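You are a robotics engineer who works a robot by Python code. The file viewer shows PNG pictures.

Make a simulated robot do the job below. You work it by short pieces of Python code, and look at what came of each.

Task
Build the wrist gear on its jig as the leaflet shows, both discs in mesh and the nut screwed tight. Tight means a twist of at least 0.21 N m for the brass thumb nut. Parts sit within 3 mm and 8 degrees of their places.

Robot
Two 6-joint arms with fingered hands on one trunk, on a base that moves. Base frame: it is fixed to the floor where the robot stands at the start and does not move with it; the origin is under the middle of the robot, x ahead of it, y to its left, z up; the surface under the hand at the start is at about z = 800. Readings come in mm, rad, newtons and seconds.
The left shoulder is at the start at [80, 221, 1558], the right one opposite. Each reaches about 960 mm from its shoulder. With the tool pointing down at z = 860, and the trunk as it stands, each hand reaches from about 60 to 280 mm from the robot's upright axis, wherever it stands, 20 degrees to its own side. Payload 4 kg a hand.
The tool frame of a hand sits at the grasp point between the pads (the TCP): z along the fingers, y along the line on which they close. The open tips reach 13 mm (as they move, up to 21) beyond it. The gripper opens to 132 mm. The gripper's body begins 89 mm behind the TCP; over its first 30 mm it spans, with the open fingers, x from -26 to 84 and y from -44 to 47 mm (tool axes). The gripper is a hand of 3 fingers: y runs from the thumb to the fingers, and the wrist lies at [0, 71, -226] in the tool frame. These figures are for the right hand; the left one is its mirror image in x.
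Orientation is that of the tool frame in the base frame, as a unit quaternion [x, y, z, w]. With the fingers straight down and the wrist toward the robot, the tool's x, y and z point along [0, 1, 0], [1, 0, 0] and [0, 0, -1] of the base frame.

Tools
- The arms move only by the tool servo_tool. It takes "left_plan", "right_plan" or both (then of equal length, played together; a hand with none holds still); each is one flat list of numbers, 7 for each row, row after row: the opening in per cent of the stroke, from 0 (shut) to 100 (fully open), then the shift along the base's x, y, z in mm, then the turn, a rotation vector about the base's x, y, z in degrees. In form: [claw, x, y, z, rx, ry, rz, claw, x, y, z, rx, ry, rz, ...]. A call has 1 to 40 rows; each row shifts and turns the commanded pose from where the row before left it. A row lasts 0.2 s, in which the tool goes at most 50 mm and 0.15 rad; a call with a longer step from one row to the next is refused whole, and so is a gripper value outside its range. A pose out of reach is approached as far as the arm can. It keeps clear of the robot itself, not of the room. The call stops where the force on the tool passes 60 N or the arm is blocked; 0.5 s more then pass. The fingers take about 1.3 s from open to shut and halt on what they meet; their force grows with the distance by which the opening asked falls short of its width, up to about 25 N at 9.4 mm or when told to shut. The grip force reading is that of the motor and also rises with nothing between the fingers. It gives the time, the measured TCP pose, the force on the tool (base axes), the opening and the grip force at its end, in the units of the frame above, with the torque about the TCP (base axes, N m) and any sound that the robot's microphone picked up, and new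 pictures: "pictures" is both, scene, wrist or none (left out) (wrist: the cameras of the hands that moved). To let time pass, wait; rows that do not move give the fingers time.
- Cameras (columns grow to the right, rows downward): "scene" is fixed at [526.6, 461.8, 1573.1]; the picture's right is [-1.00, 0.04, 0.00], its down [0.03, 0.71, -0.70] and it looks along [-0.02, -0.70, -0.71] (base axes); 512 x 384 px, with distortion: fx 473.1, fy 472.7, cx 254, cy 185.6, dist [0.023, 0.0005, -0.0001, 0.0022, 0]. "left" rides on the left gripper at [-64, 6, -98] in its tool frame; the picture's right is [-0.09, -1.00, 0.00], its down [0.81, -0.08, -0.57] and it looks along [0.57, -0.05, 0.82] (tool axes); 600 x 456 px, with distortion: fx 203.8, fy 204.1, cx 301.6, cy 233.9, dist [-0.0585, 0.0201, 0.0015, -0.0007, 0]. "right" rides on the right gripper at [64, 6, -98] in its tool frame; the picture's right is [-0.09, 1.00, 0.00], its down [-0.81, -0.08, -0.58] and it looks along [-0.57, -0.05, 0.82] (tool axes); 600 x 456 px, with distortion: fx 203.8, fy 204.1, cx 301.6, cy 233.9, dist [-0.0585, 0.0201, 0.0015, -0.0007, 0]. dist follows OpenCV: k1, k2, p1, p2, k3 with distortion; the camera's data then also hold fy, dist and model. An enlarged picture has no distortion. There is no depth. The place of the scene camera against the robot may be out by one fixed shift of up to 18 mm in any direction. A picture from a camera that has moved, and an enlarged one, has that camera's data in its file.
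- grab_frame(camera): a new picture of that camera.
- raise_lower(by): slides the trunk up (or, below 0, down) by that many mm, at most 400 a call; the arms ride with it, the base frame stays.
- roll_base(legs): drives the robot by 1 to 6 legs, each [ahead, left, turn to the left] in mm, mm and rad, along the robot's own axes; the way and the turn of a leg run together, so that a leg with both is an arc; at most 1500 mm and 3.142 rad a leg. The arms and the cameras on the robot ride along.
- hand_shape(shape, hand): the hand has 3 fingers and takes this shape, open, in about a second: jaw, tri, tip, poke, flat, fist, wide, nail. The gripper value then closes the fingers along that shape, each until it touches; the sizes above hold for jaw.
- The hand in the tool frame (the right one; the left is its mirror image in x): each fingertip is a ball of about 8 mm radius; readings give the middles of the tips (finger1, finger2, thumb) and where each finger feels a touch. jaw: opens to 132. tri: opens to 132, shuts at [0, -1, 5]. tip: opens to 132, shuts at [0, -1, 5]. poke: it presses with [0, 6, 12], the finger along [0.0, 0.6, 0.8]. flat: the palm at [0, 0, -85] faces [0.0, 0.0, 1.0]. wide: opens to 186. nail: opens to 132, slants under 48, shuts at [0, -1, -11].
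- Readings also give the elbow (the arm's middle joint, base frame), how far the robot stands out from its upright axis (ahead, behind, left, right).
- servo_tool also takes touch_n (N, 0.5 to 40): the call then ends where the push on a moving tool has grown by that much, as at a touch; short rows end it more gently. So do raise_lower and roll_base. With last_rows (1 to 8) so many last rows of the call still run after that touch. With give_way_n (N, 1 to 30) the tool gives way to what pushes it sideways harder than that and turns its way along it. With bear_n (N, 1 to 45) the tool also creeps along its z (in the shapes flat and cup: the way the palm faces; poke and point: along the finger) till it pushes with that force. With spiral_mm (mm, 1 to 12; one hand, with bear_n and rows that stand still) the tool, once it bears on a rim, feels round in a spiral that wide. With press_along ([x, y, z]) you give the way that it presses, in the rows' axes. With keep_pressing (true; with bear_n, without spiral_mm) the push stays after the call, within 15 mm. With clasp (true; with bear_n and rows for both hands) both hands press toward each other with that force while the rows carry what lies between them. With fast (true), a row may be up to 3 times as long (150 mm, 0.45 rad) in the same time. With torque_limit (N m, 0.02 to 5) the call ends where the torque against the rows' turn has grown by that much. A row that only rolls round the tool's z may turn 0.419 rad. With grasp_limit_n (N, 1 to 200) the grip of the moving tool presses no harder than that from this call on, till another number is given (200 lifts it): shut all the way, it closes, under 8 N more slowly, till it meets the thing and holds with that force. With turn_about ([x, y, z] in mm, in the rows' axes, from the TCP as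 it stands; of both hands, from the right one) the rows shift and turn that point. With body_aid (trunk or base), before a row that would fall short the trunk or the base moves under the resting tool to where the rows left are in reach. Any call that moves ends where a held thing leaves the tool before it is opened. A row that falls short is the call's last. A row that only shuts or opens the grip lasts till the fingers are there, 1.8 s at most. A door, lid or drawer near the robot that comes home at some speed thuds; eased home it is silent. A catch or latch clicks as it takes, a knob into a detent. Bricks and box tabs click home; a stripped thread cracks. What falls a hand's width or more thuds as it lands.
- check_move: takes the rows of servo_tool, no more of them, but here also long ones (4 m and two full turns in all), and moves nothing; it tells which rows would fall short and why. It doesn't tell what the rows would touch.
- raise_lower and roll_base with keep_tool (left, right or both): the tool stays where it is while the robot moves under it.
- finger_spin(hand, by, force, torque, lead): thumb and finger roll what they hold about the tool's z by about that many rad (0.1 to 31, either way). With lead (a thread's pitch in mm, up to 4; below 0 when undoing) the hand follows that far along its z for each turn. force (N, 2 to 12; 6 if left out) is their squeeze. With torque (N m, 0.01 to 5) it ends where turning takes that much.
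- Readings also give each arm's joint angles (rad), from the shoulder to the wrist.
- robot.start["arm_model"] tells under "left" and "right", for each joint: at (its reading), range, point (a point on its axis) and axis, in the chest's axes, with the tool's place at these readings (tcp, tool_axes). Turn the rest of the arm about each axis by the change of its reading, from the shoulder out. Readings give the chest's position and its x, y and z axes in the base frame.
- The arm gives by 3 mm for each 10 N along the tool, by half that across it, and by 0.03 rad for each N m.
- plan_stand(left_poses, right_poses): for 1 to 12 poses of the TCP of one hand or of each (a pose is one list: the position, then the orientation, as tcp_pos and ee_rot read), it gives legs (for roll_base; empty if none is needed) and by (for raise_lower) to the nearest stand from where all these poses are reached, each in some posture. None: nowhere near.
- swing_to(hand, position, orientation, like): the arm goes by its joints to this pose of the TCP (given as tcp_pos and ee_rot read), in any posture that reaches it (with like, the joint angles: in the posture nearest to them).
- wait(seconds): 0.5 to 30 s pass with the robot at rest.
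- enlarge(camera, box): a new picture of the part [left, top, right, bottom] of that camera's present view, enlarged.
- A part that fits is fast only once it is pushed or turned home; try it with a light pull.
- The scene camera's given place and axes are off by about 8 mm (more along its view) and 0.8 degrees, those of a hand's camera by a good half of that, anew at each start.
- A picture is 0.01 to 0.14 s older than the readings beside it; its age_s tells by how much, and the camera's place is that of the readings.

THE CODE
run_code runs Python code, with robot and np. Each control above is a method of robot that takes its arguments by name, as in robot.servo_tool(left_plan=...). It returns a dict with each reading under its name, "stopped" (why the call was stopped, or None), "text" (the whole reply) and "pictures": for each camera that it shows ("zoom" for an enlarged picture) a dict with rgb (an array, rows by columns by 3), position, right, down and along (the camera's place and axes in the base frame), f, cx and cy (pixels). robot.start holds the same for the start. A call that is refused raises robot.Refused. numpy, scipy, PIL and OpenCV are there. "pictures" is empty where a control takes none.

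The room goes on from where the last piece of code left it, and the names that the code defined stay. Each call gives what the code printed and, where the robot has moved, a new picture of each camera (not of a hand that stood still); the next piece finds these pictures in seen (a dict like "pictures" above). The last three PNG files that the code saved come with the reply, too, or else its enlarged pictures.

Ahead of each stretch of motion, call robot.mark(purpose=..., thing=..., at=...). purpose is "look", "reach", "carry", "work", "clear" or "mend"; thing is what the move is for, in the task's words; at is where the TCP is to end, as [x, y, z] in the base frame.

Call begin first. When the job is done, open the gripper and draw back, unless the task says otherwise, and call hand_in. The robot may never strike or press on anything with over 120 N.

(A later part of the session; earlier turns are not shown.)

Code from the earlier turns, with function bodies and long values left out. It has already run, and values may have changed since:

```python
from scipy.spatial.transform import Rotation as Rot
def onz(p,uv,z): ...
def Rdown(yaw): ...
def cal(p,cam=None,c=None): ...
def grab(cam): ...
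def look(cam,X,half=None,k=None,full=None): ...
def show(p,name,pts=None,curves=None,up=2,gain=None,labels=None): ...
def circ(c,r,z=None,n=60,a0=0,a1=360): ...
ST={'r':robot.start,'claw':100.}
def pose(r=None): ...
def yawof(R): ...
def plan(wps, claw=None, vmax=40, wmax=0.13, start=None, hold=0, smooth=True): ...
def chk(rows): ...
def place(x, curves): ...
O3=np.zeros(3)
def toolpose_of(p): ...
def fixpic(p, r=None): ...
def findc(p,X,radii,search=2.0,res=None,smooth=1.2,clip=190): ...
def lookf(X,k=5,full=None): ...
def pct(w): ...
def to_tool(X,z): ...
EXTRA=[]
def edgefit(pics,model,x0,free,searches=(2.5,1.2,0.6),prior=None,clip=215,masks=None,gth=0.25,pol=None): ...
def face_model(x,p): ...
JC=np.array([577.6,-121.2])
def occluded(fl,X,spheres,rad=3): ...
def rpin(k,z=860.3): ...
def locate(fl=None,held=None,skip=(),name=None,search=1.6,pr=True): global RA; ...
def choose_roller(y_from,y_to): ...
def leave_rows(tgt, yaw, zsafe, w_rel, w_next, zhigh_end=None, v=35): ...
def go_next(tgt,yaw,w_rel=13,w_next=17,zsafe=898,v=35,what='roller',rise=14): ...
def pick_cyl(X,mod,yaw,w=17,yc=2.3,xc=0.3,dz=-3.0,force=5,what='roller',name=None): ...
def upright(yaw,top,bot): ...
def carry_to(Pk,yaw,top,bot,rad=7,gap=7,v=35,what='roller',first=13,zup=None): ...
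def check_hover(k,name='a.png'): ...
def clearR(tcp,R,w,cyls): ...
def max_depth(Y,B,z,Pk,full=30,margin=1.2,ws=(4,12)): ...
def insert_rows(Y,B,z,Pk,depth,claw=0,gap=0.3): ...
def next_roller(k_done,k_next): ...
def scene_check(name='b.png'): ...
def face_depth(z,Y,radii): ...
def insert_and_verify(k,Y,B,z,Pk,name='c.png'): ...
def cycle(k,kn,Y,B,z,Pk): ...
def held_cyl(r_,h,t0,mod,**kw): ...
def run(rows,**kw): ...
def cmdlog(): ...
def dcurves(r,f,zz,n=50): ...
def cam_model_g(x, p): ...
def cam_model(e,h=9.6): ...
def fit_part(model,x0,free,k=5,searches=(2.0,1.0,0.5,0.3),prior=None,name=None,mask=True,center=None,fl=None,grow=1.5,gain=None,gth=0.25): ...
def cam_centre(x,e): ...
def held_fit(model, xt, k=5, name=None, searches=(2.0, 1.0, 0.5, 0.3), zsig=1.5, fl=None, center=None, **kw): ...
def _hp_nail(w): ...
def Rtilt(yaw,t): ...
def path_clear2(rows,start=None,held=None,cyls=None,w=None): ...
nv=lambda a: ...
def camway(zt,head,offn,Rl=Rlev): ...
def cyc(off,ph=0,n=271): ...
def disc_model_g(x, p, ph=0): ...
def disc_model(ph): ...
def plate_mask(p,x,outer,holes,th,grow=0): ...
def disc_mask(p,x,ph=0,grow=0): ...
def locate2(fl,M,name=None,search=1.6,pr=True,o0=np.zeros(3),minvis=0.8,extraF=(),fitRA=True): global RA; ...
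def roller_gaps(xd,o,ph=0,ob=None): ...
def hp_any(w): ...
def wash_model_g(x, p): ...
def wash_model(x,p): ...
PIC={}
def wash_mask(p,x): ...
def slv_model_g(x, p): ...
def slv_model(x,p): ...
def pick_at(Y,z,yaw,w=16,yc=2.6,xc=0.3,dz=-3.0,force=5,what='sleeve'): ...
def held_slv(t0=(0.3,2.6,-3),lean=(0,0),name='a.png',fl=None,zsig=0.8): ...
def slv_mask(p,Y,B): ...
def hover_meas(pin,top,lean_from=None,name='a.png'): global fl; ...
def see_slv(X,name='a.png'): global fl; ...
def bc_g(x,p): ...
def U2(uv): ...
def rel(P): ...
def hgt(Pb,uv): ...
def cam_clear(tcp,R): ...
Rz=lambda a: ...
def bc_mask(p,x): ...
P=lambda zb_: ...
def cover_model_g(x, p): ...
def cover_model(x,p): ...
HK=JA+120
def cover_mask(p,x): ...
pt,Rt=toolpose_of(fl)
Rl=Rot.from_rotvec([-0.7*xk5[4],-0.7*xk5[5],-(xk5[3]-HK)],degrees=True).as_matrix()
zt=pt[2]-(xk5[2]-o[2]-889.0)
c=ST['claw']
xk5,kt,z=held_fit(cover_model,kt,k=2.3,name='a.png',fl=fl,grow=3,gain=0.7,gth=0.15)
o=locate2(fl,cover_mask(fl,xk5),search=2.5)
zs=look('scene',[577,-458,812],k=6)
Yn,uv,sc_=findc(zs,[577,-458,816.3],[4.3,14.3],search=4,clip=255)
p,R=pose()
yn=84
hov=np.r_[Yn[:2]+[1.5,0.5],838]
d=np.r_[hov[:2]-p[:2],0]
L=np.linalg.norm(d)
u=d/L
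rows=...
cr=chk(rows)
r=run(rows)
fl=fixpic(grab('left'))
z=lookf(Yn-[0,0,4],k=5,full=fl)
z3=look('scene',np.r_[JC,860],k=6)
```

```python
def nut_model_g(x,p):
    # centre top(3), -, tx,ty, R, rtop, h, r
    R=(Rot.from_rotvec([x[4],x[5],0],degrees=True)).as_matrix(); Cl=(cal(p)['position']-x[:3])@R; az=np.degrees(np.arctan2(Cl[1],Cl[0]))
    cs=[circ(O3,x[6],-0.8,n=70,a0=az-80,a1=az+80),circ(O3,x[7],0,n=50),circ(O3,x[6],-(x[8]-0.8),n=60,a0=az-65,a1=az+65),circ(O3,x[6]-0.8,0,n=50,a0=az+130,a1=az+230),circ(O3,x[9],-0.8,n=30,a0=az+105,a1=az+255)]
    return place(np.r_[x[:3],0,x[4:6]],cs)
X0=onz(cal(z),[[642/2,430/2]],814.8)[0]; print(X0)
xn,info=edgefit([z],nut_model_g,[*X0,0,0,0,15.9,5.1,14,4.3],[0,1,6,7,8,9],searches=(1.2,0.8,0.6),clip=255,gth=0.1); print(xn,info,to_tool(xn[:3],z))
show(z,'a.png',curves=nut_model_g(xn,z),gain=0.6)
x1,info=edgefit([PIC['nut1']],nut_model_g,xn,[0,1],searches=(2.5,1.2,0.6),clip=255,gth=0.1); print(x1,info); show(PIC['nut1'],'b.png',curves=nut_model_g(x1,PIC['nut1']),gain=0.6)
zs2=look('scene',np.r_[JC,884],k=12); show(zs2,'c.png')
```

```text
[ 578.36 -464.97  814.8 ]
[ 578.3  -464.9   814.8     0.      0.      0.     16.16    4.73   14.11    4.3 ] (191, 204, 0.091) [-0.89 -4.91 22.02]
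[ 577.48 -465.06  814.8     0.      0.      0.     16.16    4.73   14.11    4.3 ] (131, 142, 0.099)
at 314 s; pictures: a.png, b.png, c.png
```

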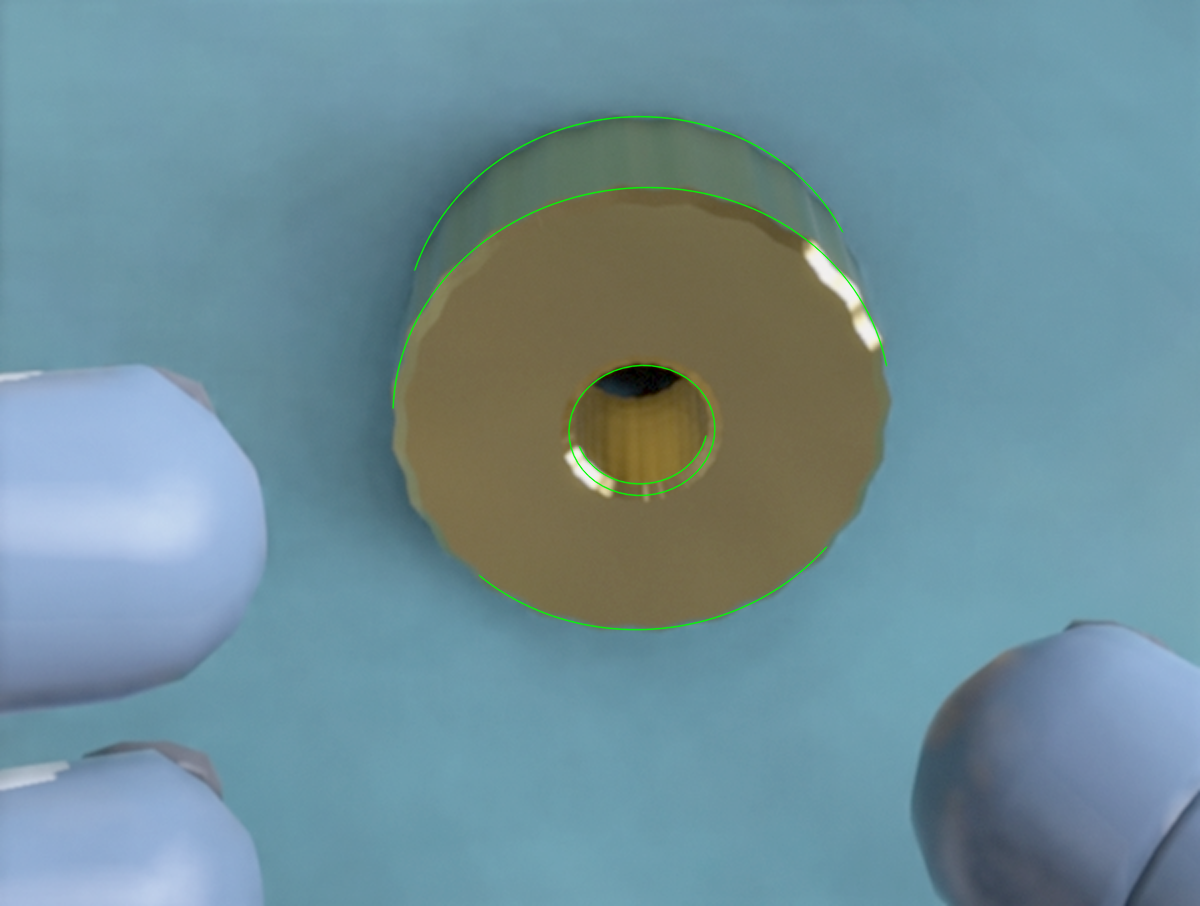

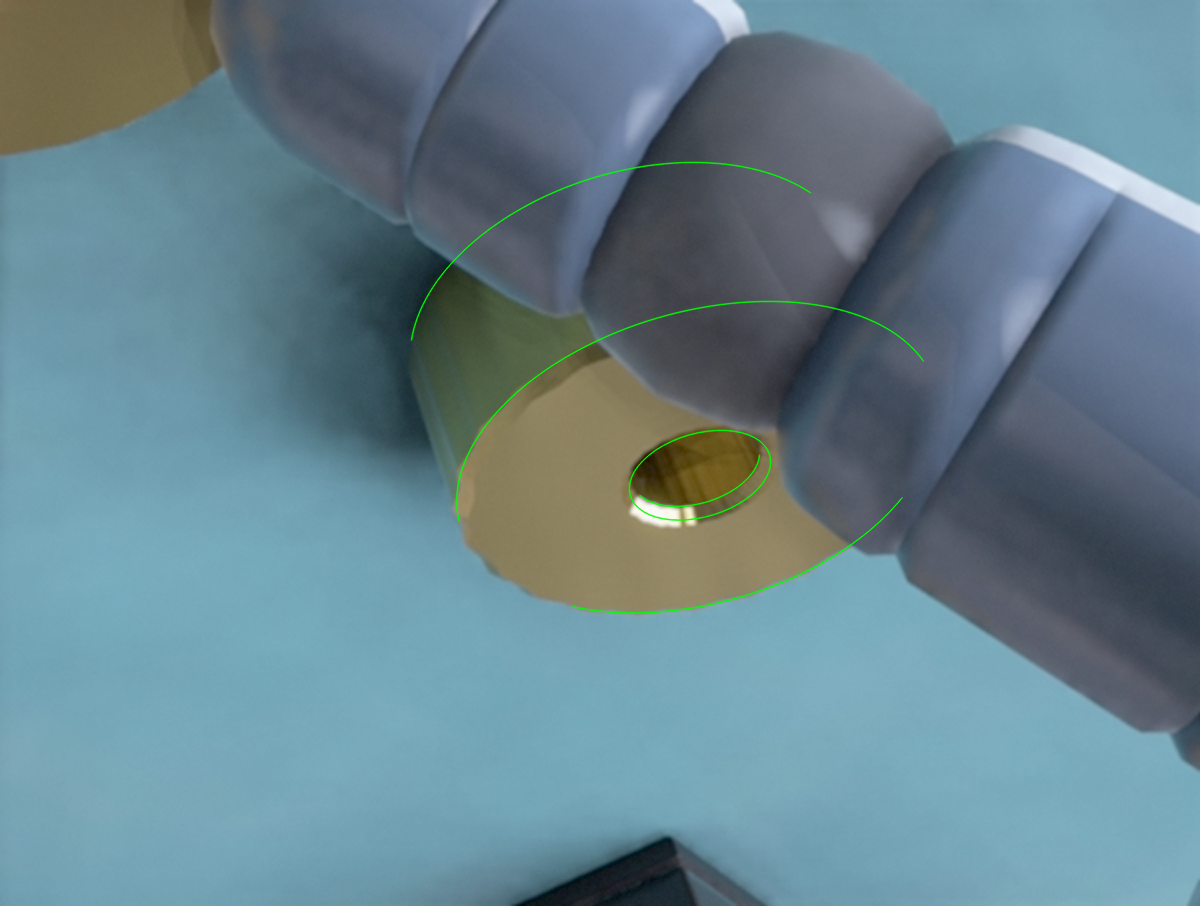

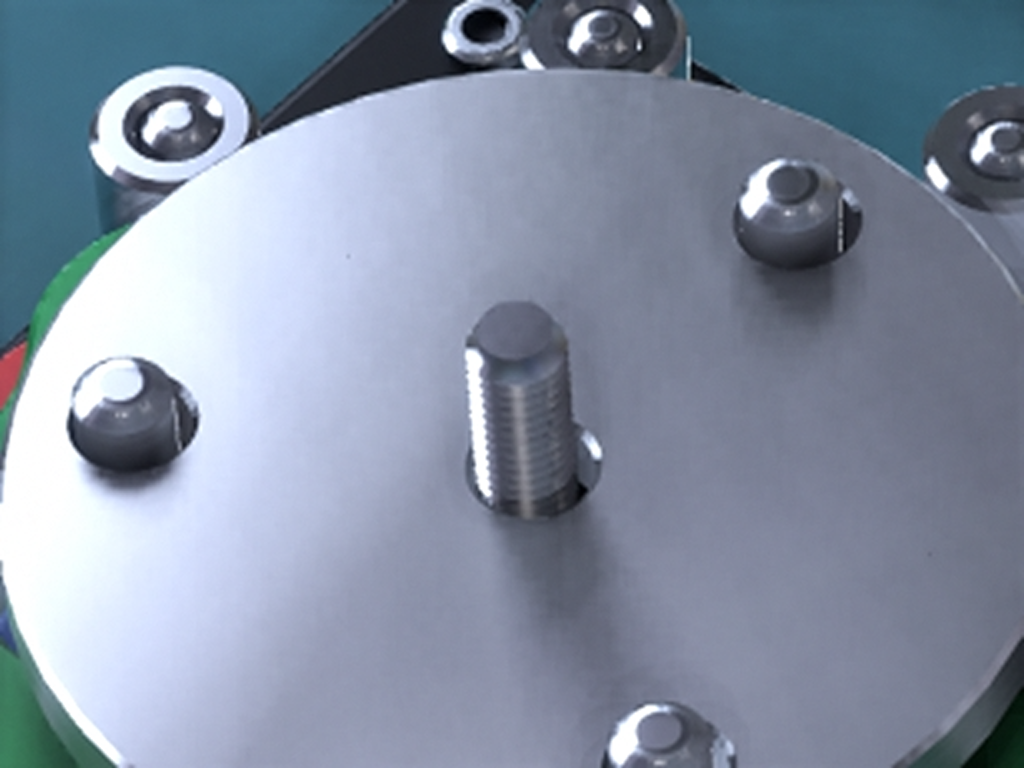

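```python
def nut_model(x,p): return nut_model_g(np.r_[x[:6],16.1,5.05,14.0,4.3],p)
pt,Rt=toolpose_of(z); R1=Rdown(yn)
tg=xn[:3]-R1@[0,-2.0,-7.6]; tg[:2]=pt[:2]+0.85*(tg[:2]-pt[:2]); print(tg)
rows=plan([(np.r_[tg[:2],822],R1,pct(33),8),(tg,R1,pct(32),6)],start=(pt,Rt),smooth=False,hold=2)
r=run(rows,touch_n=3)
fl=fixpic(grab('left'))
xn2,info,z=fit_part(nut_model,xn[:6],[0,1,2],k=4.5,fl=fl,name='a.png',gth=0.1,gain=0.6,searches=(2.0,1.0,0.6),prior=lambda x:[(x[2]-814.8)/1]); tt=to_tool(xn2[:3],z); print(xn2,info,tt)
if r['stopped'] is None and -9.2<tt[2]<-7.0 and abs(tt[0])<2 and abs(tt[1]+2)<2.5:
    r=run([[pct(6),0,0,0,0,0,0]],grasp_limit_n=9); print(r['left_fingertips'])
    fl=fixpic(grab('left'))
    xn2,info,z=fit_part(nut_model,xn2,[0,1,2,4,5],k=4.5,fl=fl,name='a.png',gth=0.1,gain=0.6,searches=(2.0,1.0,0.6),prior=lambda x:[(x[2]-814.8)/1,x[4]/3,x[5]/3]); print(xn2,info,to_tool(xn2[:3],z))
```

```text
[ 578.42 -462.45  807.2 ]
t 316.4 stop None p [ 577.2 -464.1  805.8] yaw 83.8 tilt [ 0.1  -0.23] F [0.1, 1.3, 0.3] T [0.01, 0.01, 0.0] open 32.6 g 0.0
    {'left_mean force': [0.21, -0.32, -0.56], 'right_mean force': [0.2, -0.2, -0.09], "left joints allow a turn about the tool's z of": [0.0, -0.175]}
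[ 577.89 -464.92  814.85    0.      0.      0.  ] (204, 211, 0.105) [ 0.25 -1.29 -8.44]
t 317.7 stop None p [ 577.3 -464.3  806.3] yaw 83.8 tilt [ 0.1  -0.23] F [-0.4, 1.1, 2.0] T [-0.01, -0.01, -0.01] open 22.6 g 6.5
    {'left_mean force': [-0.03, 0.45, 1.26], 'left_touch': [[-7.0, 14.6, -3.4], [6.8, 15.5, -3.1], [-0.3, -14.0, -6.9]], 'right_mean force': [-0.26, -0.22, -0.08], "left joints allow a turn about the tool's z of": [0.0, -0.175]}
[[-12.0, 19.9, -11.4], [11.3, 19.5, -10.7], [0.5, -18.1, -13.8]]
[ 578.16 -463.91  814.98    0.      0.46   -0.32] (174, 178, 0.092) [ 0.17 -0.08 -8.09]
at 318 s; pictures: scene, left, a.png
```

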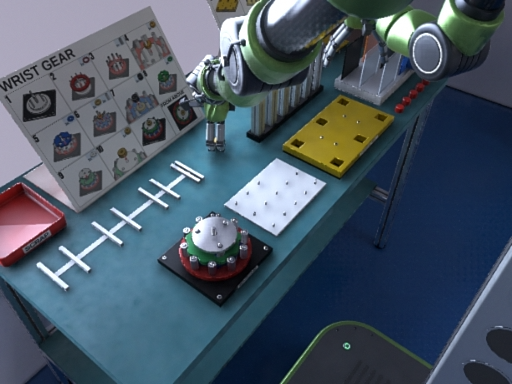

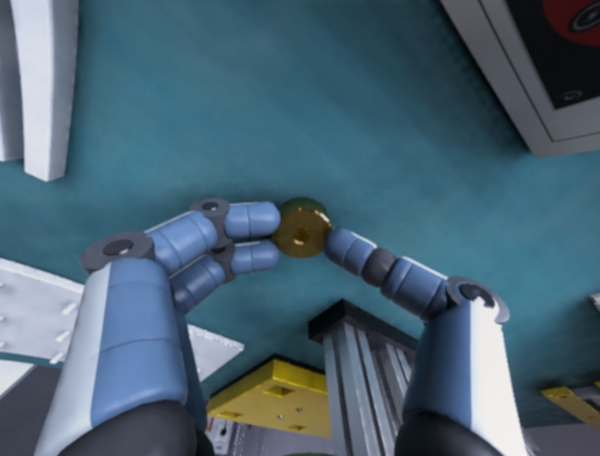

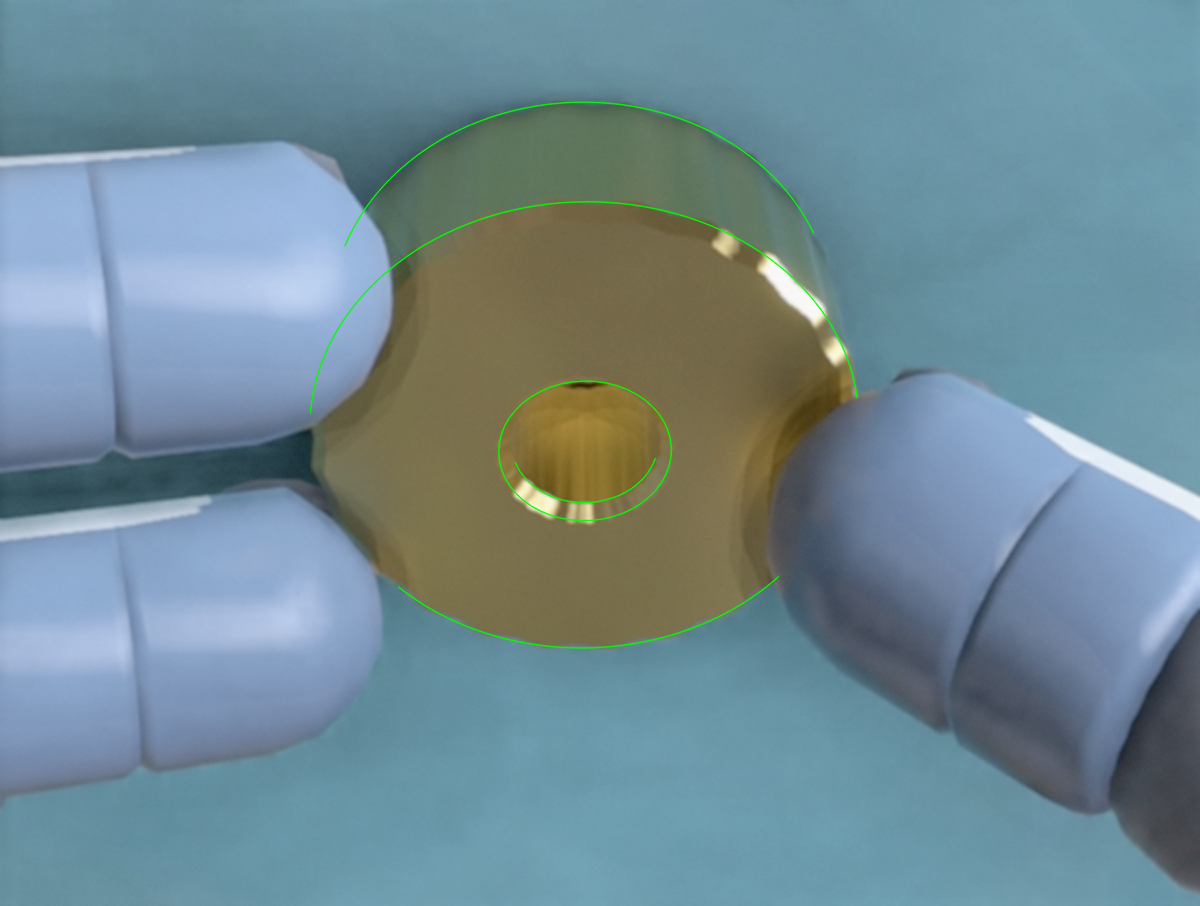

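```python
pt,Rt=toolpose_of(z); R1=Rtilt(yawof(Rt),2.5)
tg=xn2[:3]-R1@[0.1,-1.3,-6.5]; d=tg-pt; w=np.degrees(Rot.from_matrix(R1@Rt.T).as_rotvec()); print(d,w)
robot.mark(purpose='mend',thing='brass thumb nut',at=[float(v) for v in tg])
r=run([[pct(28),0,0,0,0,0,0],[pct(28),0.7*d[0],0.7*d[1],0.8*d[2],*w],[pct(28),0,0,0,0,0,0]])
fl=fixpic(grab('left'))
xn2,info,z=fit_part(nut_model,np.r_[xn2[:3],0,0,0],[0,1,2],k=4.5,fl=fl,gth=0.1,searches=(2.0,1.0,0.6),prior=lambda x:[(x[2]-814.9)/1]); tt=to_tool(xn2[:3],z); print(xn2,info,tt)
if -7.1<tt[2]<-5.2:
    r=run([[pct(6),0,0,0,0,0,0]],grasp_limit_n=9); print(r['left_fingertips'])
    fl=fixpic(grab('left'))
    xn2,info,z=fit_part(nut_model,xn2,[0,1,2,4,5],k=4.5,fl=fl,name='a.png',gth=0.1,gain=0.6,searches=(2.0,1.0,0.6),prior=lambda x:[(x[2]-814.9)/1,x[4]/3,x[5]/3]); print(xn2,info,to_tool(xn2[:3],z))
```

```text
[0.01 0.97 1.54] [-2.26  0.42 -0.  ]
t 319.4 stop None p [ 578.3 -462.9  809.5] yaw 83.7 tilt [-0.57 -2.03] F [0.7, -0.3, 0.9] T [-0.01, 0.03, 0.02] open 27.4 g 0.1
    {"left joints allow a turn about the tool's z of": [0.175, -0.175]}
[ 578.79 -463.36  815.53    0.      0.      0.  ] (188, 190, 0.099) [-0.39 -0.72 -6.5 ]
t 320.5 stop None p [ 577.2 -462.   809. ] yaw 83.7 tilt [-0.57 -2.03] F [-0.3, 1.1, 2.0] T [-0.03, -0.01, 0.0] open 20.2 g 9.6
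    {'left_mean force': [-0.2, 0.52, 1.02], 'left_touch': [[-7.4, 13.3, -3.3], [5.7, 12.8, -2.5], [-1.4, -16.5, -2.7]], 'right_mean force': [-0.41, 0.08, -0.06], "left joints allow a turn about the tool's z of": [0.175, -0.175]}
[[-12.3, 17.8, -10.7], [11.9, 17.6, -10.8], [-0.7, -18.2, -11.6]]
[ 577.89 -463.99  815.36    0.     -0.06   -0.31] (167, 174, 0.091) [-0.11 -2.15 -5.77]
at 320 s; pictures: scene, a.png
```

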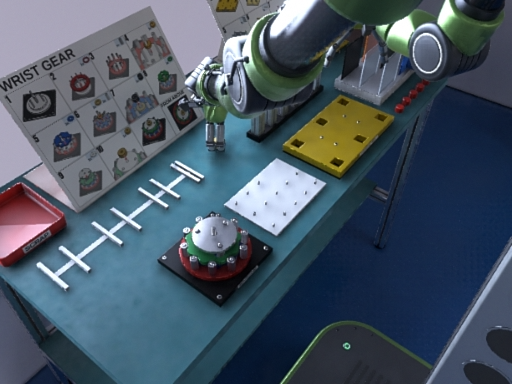

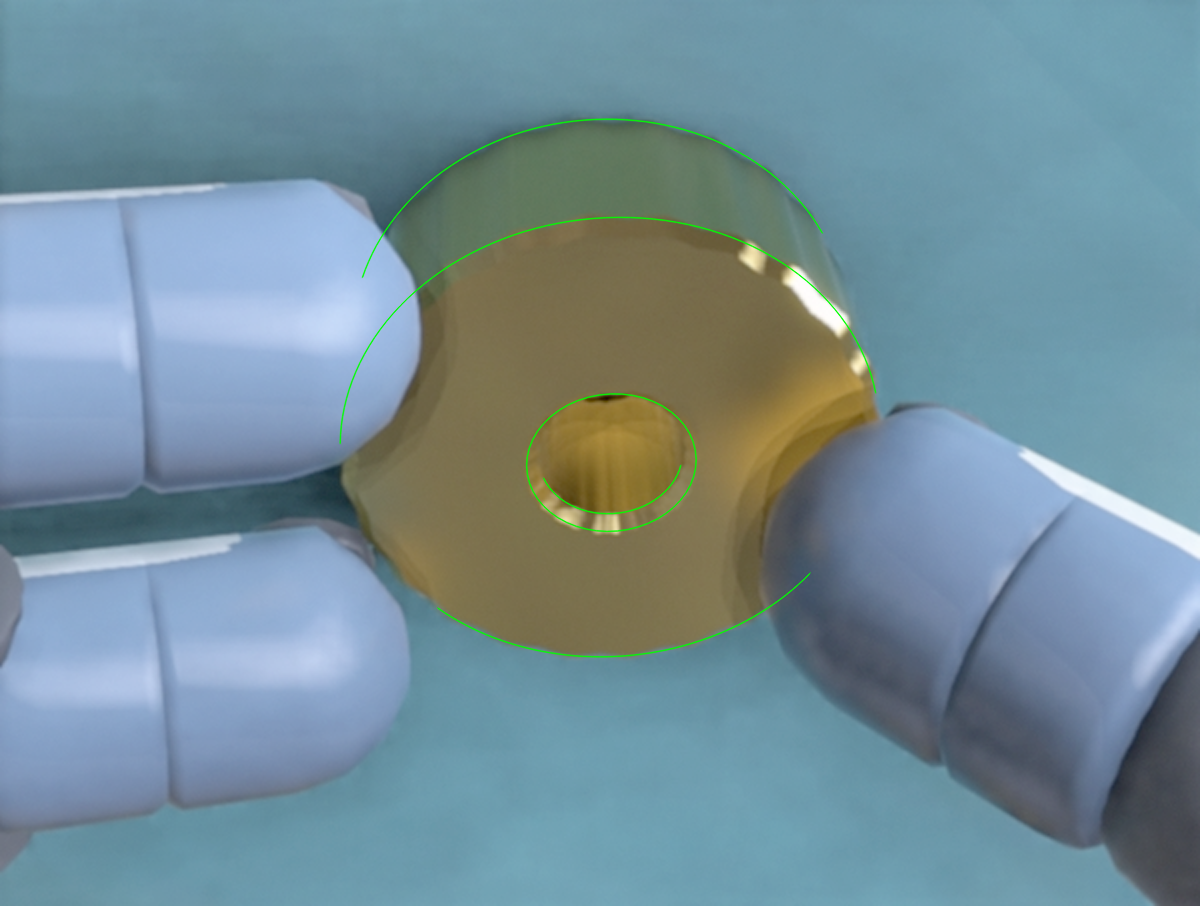

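```python
pt,Rt=toolpose_of(z); nt=np.r_[to_tool(xn2[:3],z),0]; y0=yawof(Rt)
R1=Rz(108-y0)@Rt; tg=np.r_[JC+[0.9,-0.6],910]-R1@nt[:3]
d=np.r_[tg[:2]-pt[:2],0]; L=np.linalg.norm(d); u=d/L
rows=plan([(pt+[0,0,18],None,None,8),(pt+u*10+[0,0,42],None,None,20),(np.r_[(pt+u*80)[:2],888],Rz(5)@Rt,None,34),(np.r_[(pt+u*190)[:2],908],Rz(14)@Rt,None,36),(np.r_[(tg-u*14)[:2],907],R1,None,34),(tg,R1,None,11)],start=(pt,Rt),hold=2)
print(len(rows),path_clear2(rows,start=(pt,Rt),held=(0,-2,8.5,16)),tg); cr=chk(rows)
assert 'every row is in reach' in cr['text']
robot.mark(purpose='carry',thing='brass thumb nut',at=[float(tg[0]),float(tg[1]),898.0])
r=run(rows); print(r['left_fingertips'])
def nut_meas(nt,name='a.png',zsig=1.0):
    global fl
    fl=fixpic(grab('left')); pt,Rt=toolpose_of(fl); X0=pt+Rt@nt[:3]
    x,info,z=fit_part(nut_model,[*X0,0,0,0],[0,1,2,4,5],k=4.5,fl=fl,name=name,gth=0.1,gain=0.6,searches=(2.0,1.0,0.6),prior=lambda x:[(x[2]-X0[2])/zsig,x[4]/3,x[5]/3])
    o=locate2(fl,plate_mask(fl,x,circ(O3,16.3,0),[],14),search=2.5); t=np.r_[to_tool(x[:3],z),0]
    B=place(x,[np.array([[0,0,-14.]])])[0][0]
    print('nut',x,info,'tool',t,'\n  top rel',x[:3]-o-np.r_[JC,0],'bottom rel',B[:2]-o[:2]-JC)
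    return x,t,o,B
xn3,nt,o,Bn=nut_meas(nt)
z3=look('scene',np.r_[JC,890],k=8); show(z3,'c.png')
```

```text
18 [208. 208. 208. 203. 183. 161. 140. 116.  92.  73.  53.  37.  25.   8.   6.   5.   5.   5.] [ 577.77 -120.    904.15]
every row is in reach
left fingertips at the last pose, as now bent (base frame): [[584.0, -99.0, 915.0], [561.0, -106.0, 915.0], [584.0, -138.0, 917.0]]
t 324.2 stop None p [ 578.8 -120.2  905.3] yaw 108.2 tilt [ 0.38 -2.38] F [0.0, -0.1, -1.0] T [-0.02, -0.01, 0.01] open 19.7 g 8.5
    {'left_mean force': [-0.08, 0.52, -0.58], 'left_touch': [[-7.2, 13.8, -3.7], [6.7, 12.4, -3.3], [-1.8, -17.7, -1.2]], 'right_mean force': [0.2, 0.03, -0.06], "left joints allow a turn about the tool's z of": [1.571, -0.175]}
[[-11.7, 18.4, -9.9], [11.9, 17.6, -10.8], [-0.7, -18.2, -11.6]]
locate off [1.45 0.61 0.1 ] RA 50.06 ['pinA', 's_top', 's_left', 's_bot', 'r0', 'r1', 'r6', 'r7', 'r8', 'r9'] res [0.1 0.1 0.  0.  0.1 0.2 0.  0.2 0.3 0.3]
nut [ 579.32 -122.27  910.81    0.      1.9    -2.05] (141, 162, 0.119) tool [ 0.09 -2.4  -5.74  0.  ] 
  top rel [  0.27  -1.68 910.71] bottom rel [ 0.77 -1.21]
at 324 s; pictures: scene, left, a.png, c.png
```

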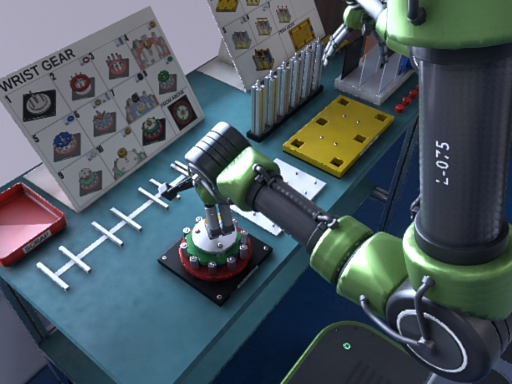

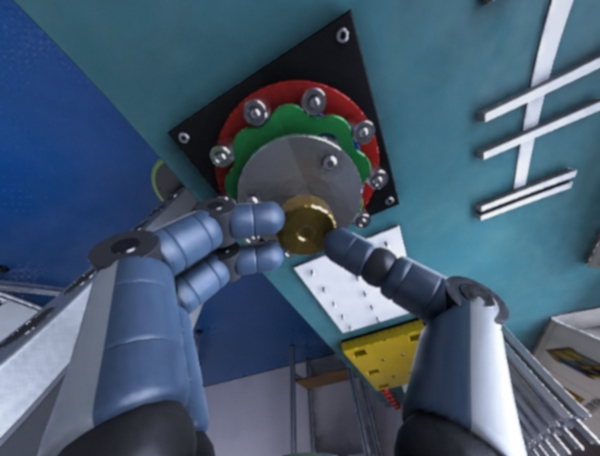

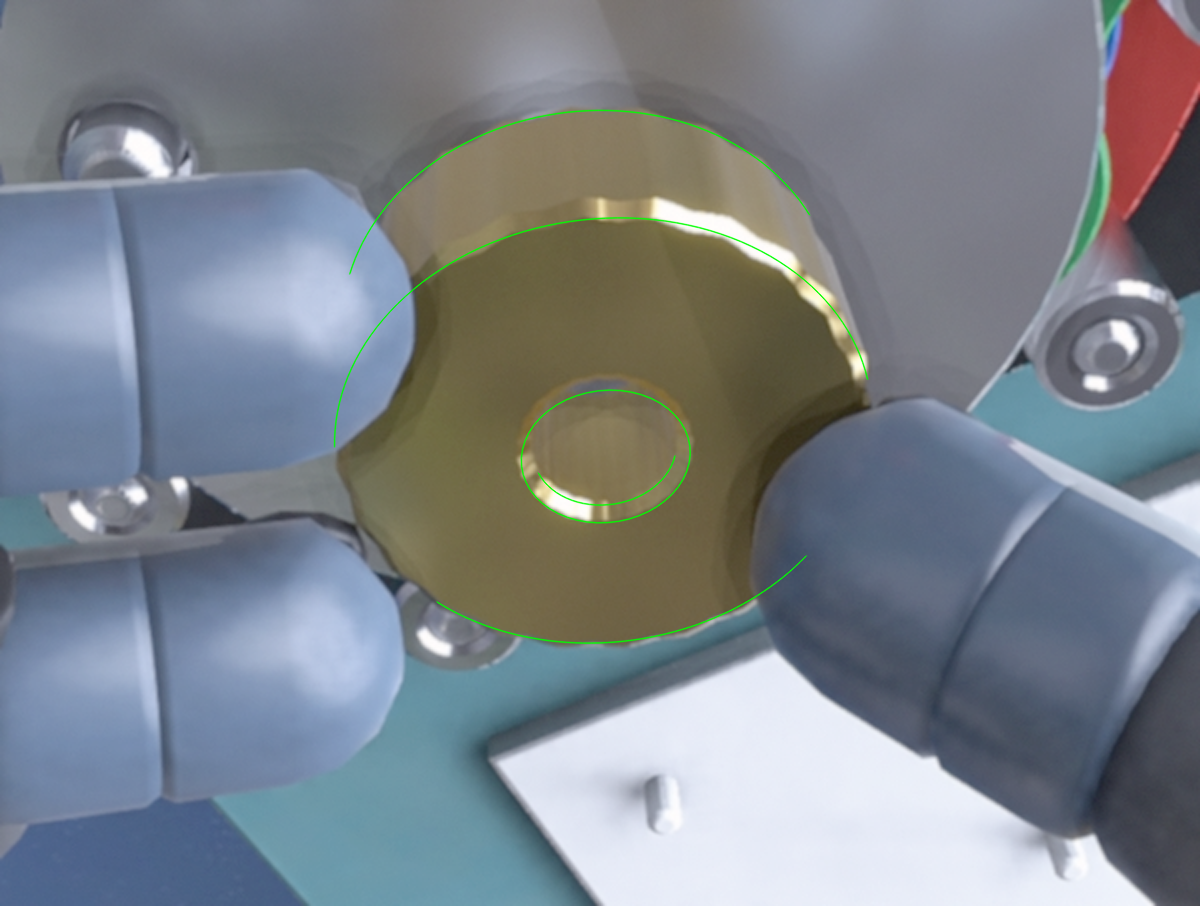

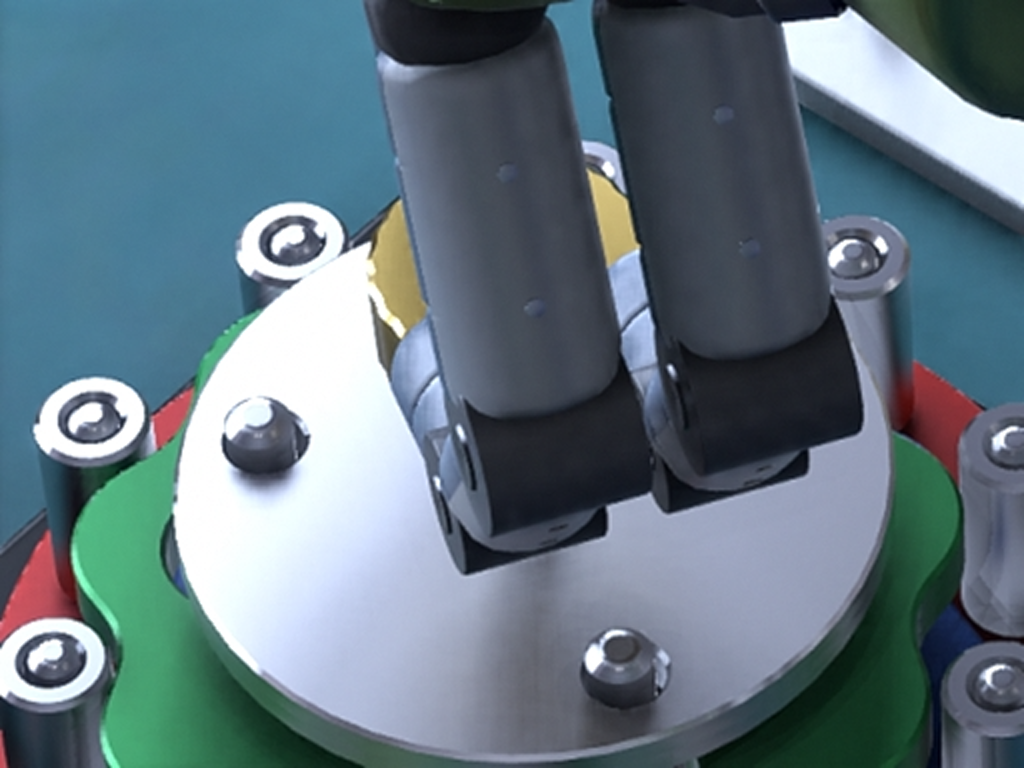

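```python
def nut_model(x,p):
    R=(Rot.from_rotvec([x[4],x[5],0],degrees=True)).as_matrix(); Cl=(cal(p)['position']-x[:3])@R; az=np.degrees(np.arctan2(Cl[1],Cl[0]))
    cs=[circ(O3,16.1,-0.8,n=50,a0=az-80,a1=az+80),circ(O3,15.3,0,n=70,a0=az-100,a1=az+100),circ(O3,5.1,0,n=50),circ(O3,16.1,-13.2,n=70,a0=az-65,a1=az+65),circ(O3,15.35,0,n=60,a0=az+130,a1=az+230),circ(O3,4.3,-0.8,n=30,a0=az+105,a1=az+255)]
    return place(np.r_[x[:3],0,x[4:6]],cs)
def nut_meas(nt,name='a.png',zsig=1.0,searches=(0.6,0.4,0.3),tries=((0,0),(0.6,0),(-0.6,0),(0,0.6),(0,-0.6))):
    global fl
    fl=fixpic(grab('left')); pt,Rt=toolpose_of(fl); X0=pt+Rt@nt[:3]; best=None
    for dd in tries:
        x,info,z=fit_part(nut_model,[*(X0+Rt@[dd[0],dd[1],0]),0,0,0],[0,1,2,4,5],k=4.5,fl=fl,gth=0.1,searches=searches,prior=lambda x:[(x[2]-X0[2])/zsig,x[4]/3,x[5]/3],center=X0)
        if best is None or info[0]>best[1][0]: best=(x,info,z)
    x,info,z=best
    if name: show(z,name,curves=nut_model(x,z),gain=0.6)
    o=locate2(fl,plate_mask(fl,x,circ(O3,16.3,0),[],14),search=2.5); t=np.r_[to_tool(x[:3],z),0]
    B=place(x,[np.array([[0,0,-14.]])])[0][0]
    print('nut',x,info,'tool',t,'\n  top rel',x[:3]-o-np.r_[JC,0],'bottom rel',B[:2]-o[:2]-JC)
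    return x,t,o,B
xn3,nt,o,Bn=nut_meas(np.array([-0.11,-2.15,-5.77,0]))
```

```text
locate off [1.44 0.61 0.1 ] RA 50.07 ['pinA', 's_top', 's_left', 's_bot', 'r0', 'r1', 'r6', 'r7', 'r8', 'r9'] res [0.  0.1 0.  0.  0.1 0.2 0.  0.2 0.3 0.3]
nut [ 579.54 -122.26  910.36    0.      0.1     0.76] (151, 151, 0.092) tool [-0.13 -2.45 -5.29  0.  ] 
  top rel [  0.49  -1.67 910.26] bottom rel [ 0.31 -1.65]
at 324 s; pictures: a.png
```

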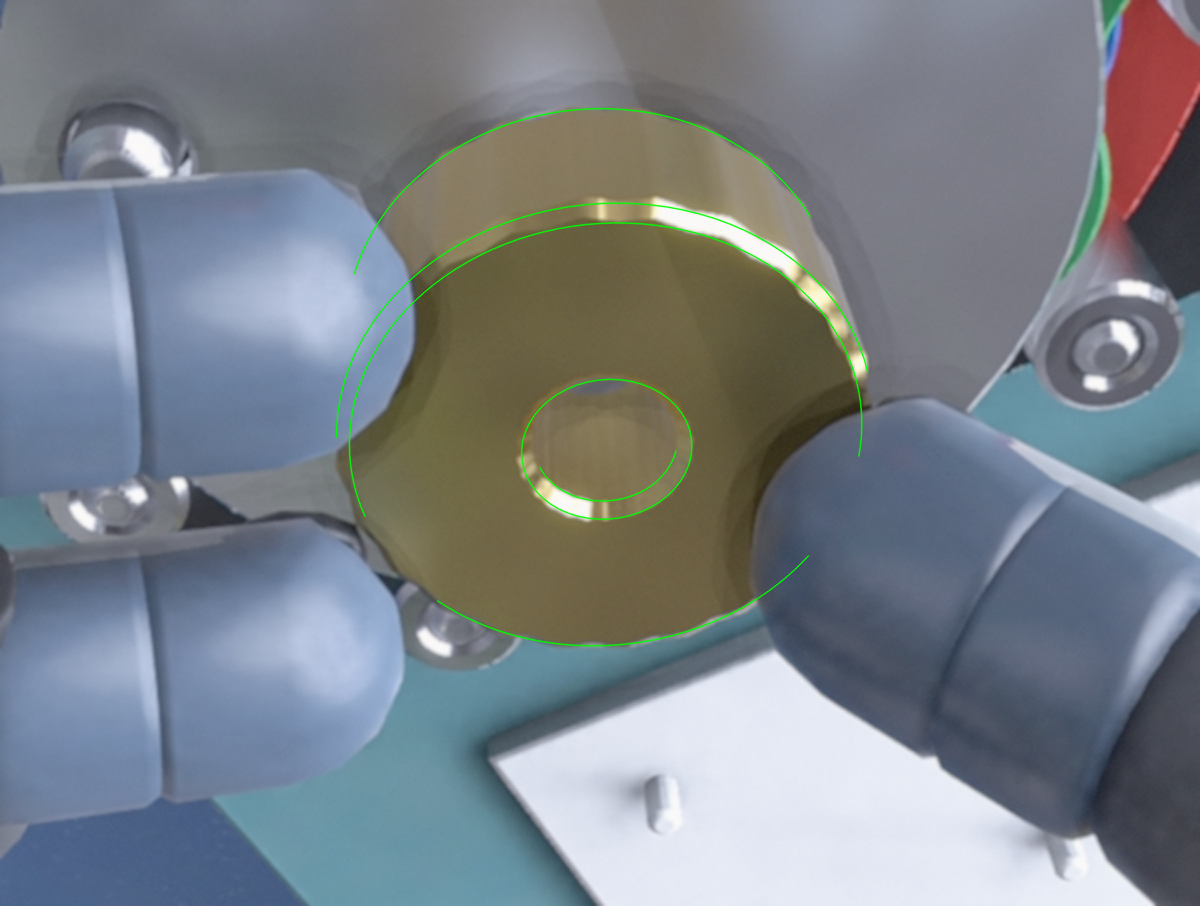

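```python
c=ST['claw']
r=run([[c,-0.15,0.6,-1.5,0,-0.2,0],[c,-0.1,0.5,-1.5,0,-0.2,0],[c,0,0,0,0,0,0],[c,0,0,0,0,0,0]],touch_n=3)
xn3,nt,o,Bn=nut_meas(nt)
```

```text
t 325.4 stop None p [ 578.7 -118.8  902.3] yaw 108.3 tilt [ 0.97 -2.4 ] F [0.0, -0.3, -0.1] T [0.01, 0.03, 0.02] open 19.7 g 9.2
    {'left_mean force': [-0.01, -0.18, -0.48], 'left_touch': [[-7.6, 13.4, -3.0], [6.7, 13.4, -2.3], [-2.2, -17.1, -2.0]], 'right_mean force': [0.12, -0.07, 0.05], "left joints allow a turn about the tool's z of": [1.571, -0.175]}
locate off [1.24 0.17 0.94] RA 50.16 ['pinA', 's_top', 's_left', 's_bot', 'r0', 'r1', 'r7', 'r8', 'r9'] res [0.1 0.2 0.1 0.1 0.1 0.2 0.2 0.3 0.4]
nut [ 579.37 -121.23  908.33    0.      0.44    0.44] (158, 159, 0.086) tool [-0.22 -2.46 -5.36  0.  ] 
  top rel [  0.53  -0.2  907.39] bottom rel [ 0.42 -0.09]
at 325 s; pictures: scene, left, a.png
```

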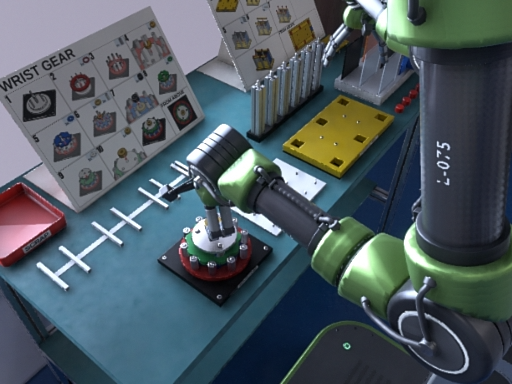

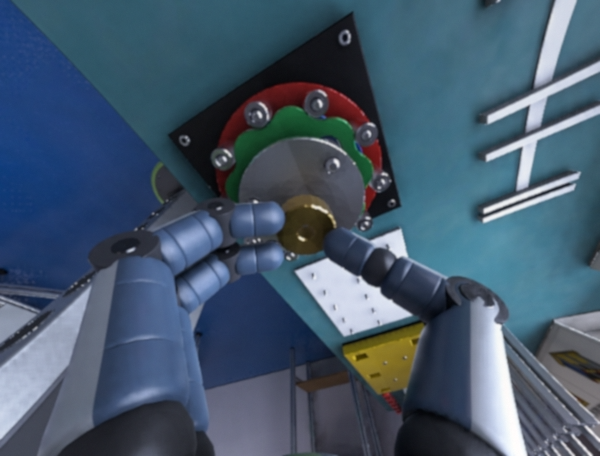

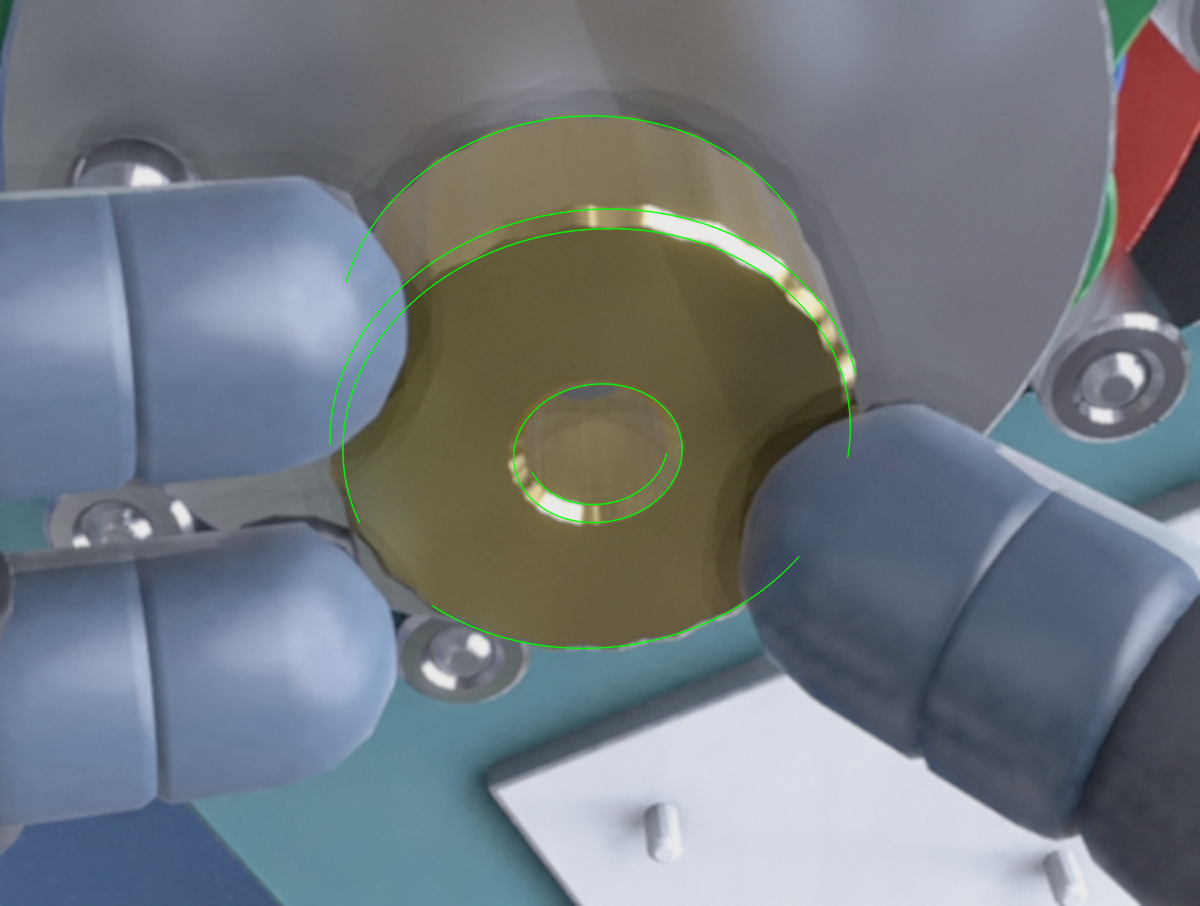

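```python
rows=[[c,-0.2,0,-1.0,0,0,0]]+[[c,0,0,-1.0,0,0,0]]*7+[[c,0,0,-1.3,0,0,0]]*9
r=run(rows,touch_n=3); print(r['text'][:400])
xn3,nt,o,Bn=nut_meas(nt)
z3=look('scene',np.r_[JC,890],k=8); show(z3,'c.png')
```

```text
t 328.9 stop stopped in row 15 (left hand): the force on the tool changed by as much as was asked; the commanded pose now lies on the row's line, as far along as the tool got p [ 578.3 -117.7  886.2] yaw 108.2 tilt [ 0.72 -2.32] F [-0.8, -0.7, -1.4] T [0.0, 0.01, 0.0] open 21.0 g 8.7
    {'left_touch': [[-6.7, 12.8, -3.5], [6.9, 13.9, -3.7], [-1.4, -16.7, -2.7]], "left joints allow a turn about the tool's z of": [1.745, -0.175], 'stopped in row 15 (left hand)': "the force on the tool changed by as much as was asked; the commanded pose now lies on the row's line, as far along as the tool got"}
time: 328.9
left_tcp_pos: [578.3, -117.7, 886.2]
left_ee_rot: [-0.158, 0.987, -0.021, 0.003]
left_contact_force: [-0.8, -0.7, -1.4]
left_ft_torque: [0.0, 0.01, 0.0]
left_opening: 21.0
left_grasp_force: 8.7
left_shape: nail
left_fingertips: [[-11.6, 18.2, -11.5], [11.9, 17.6, -10.8], [-0.7, -18.2, -11.6]]
left_touch: [[-6.7, 12.8, -3.5], [6.9, 13.9, -3.7], [-1.4, -16.7, -2.7]]
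left_joint angles: [-
locate off [ 1.55  1.16 -0.67] RA 50.11 ['pinA', 's_top', 's_left', 's_bot', 'r0', 'r1', 'r4', 'r7', 'r8', 'r9'] res [0.1 0.2 0.1 0.2 0.  0.1 0.  0.2 0.4 0.3]
nut [ 578.94 -120.15  891.65    0.      0.27   -0.52] (165, 165, 0.09) tool [-0.12 -2.4  -5.31  0.  ] 
  top rel [ -0.21  -0.11 892.31] bottom rel [-0.08 -0.04]
at 329 s; pictures: scene, left, a.png, c.png
```

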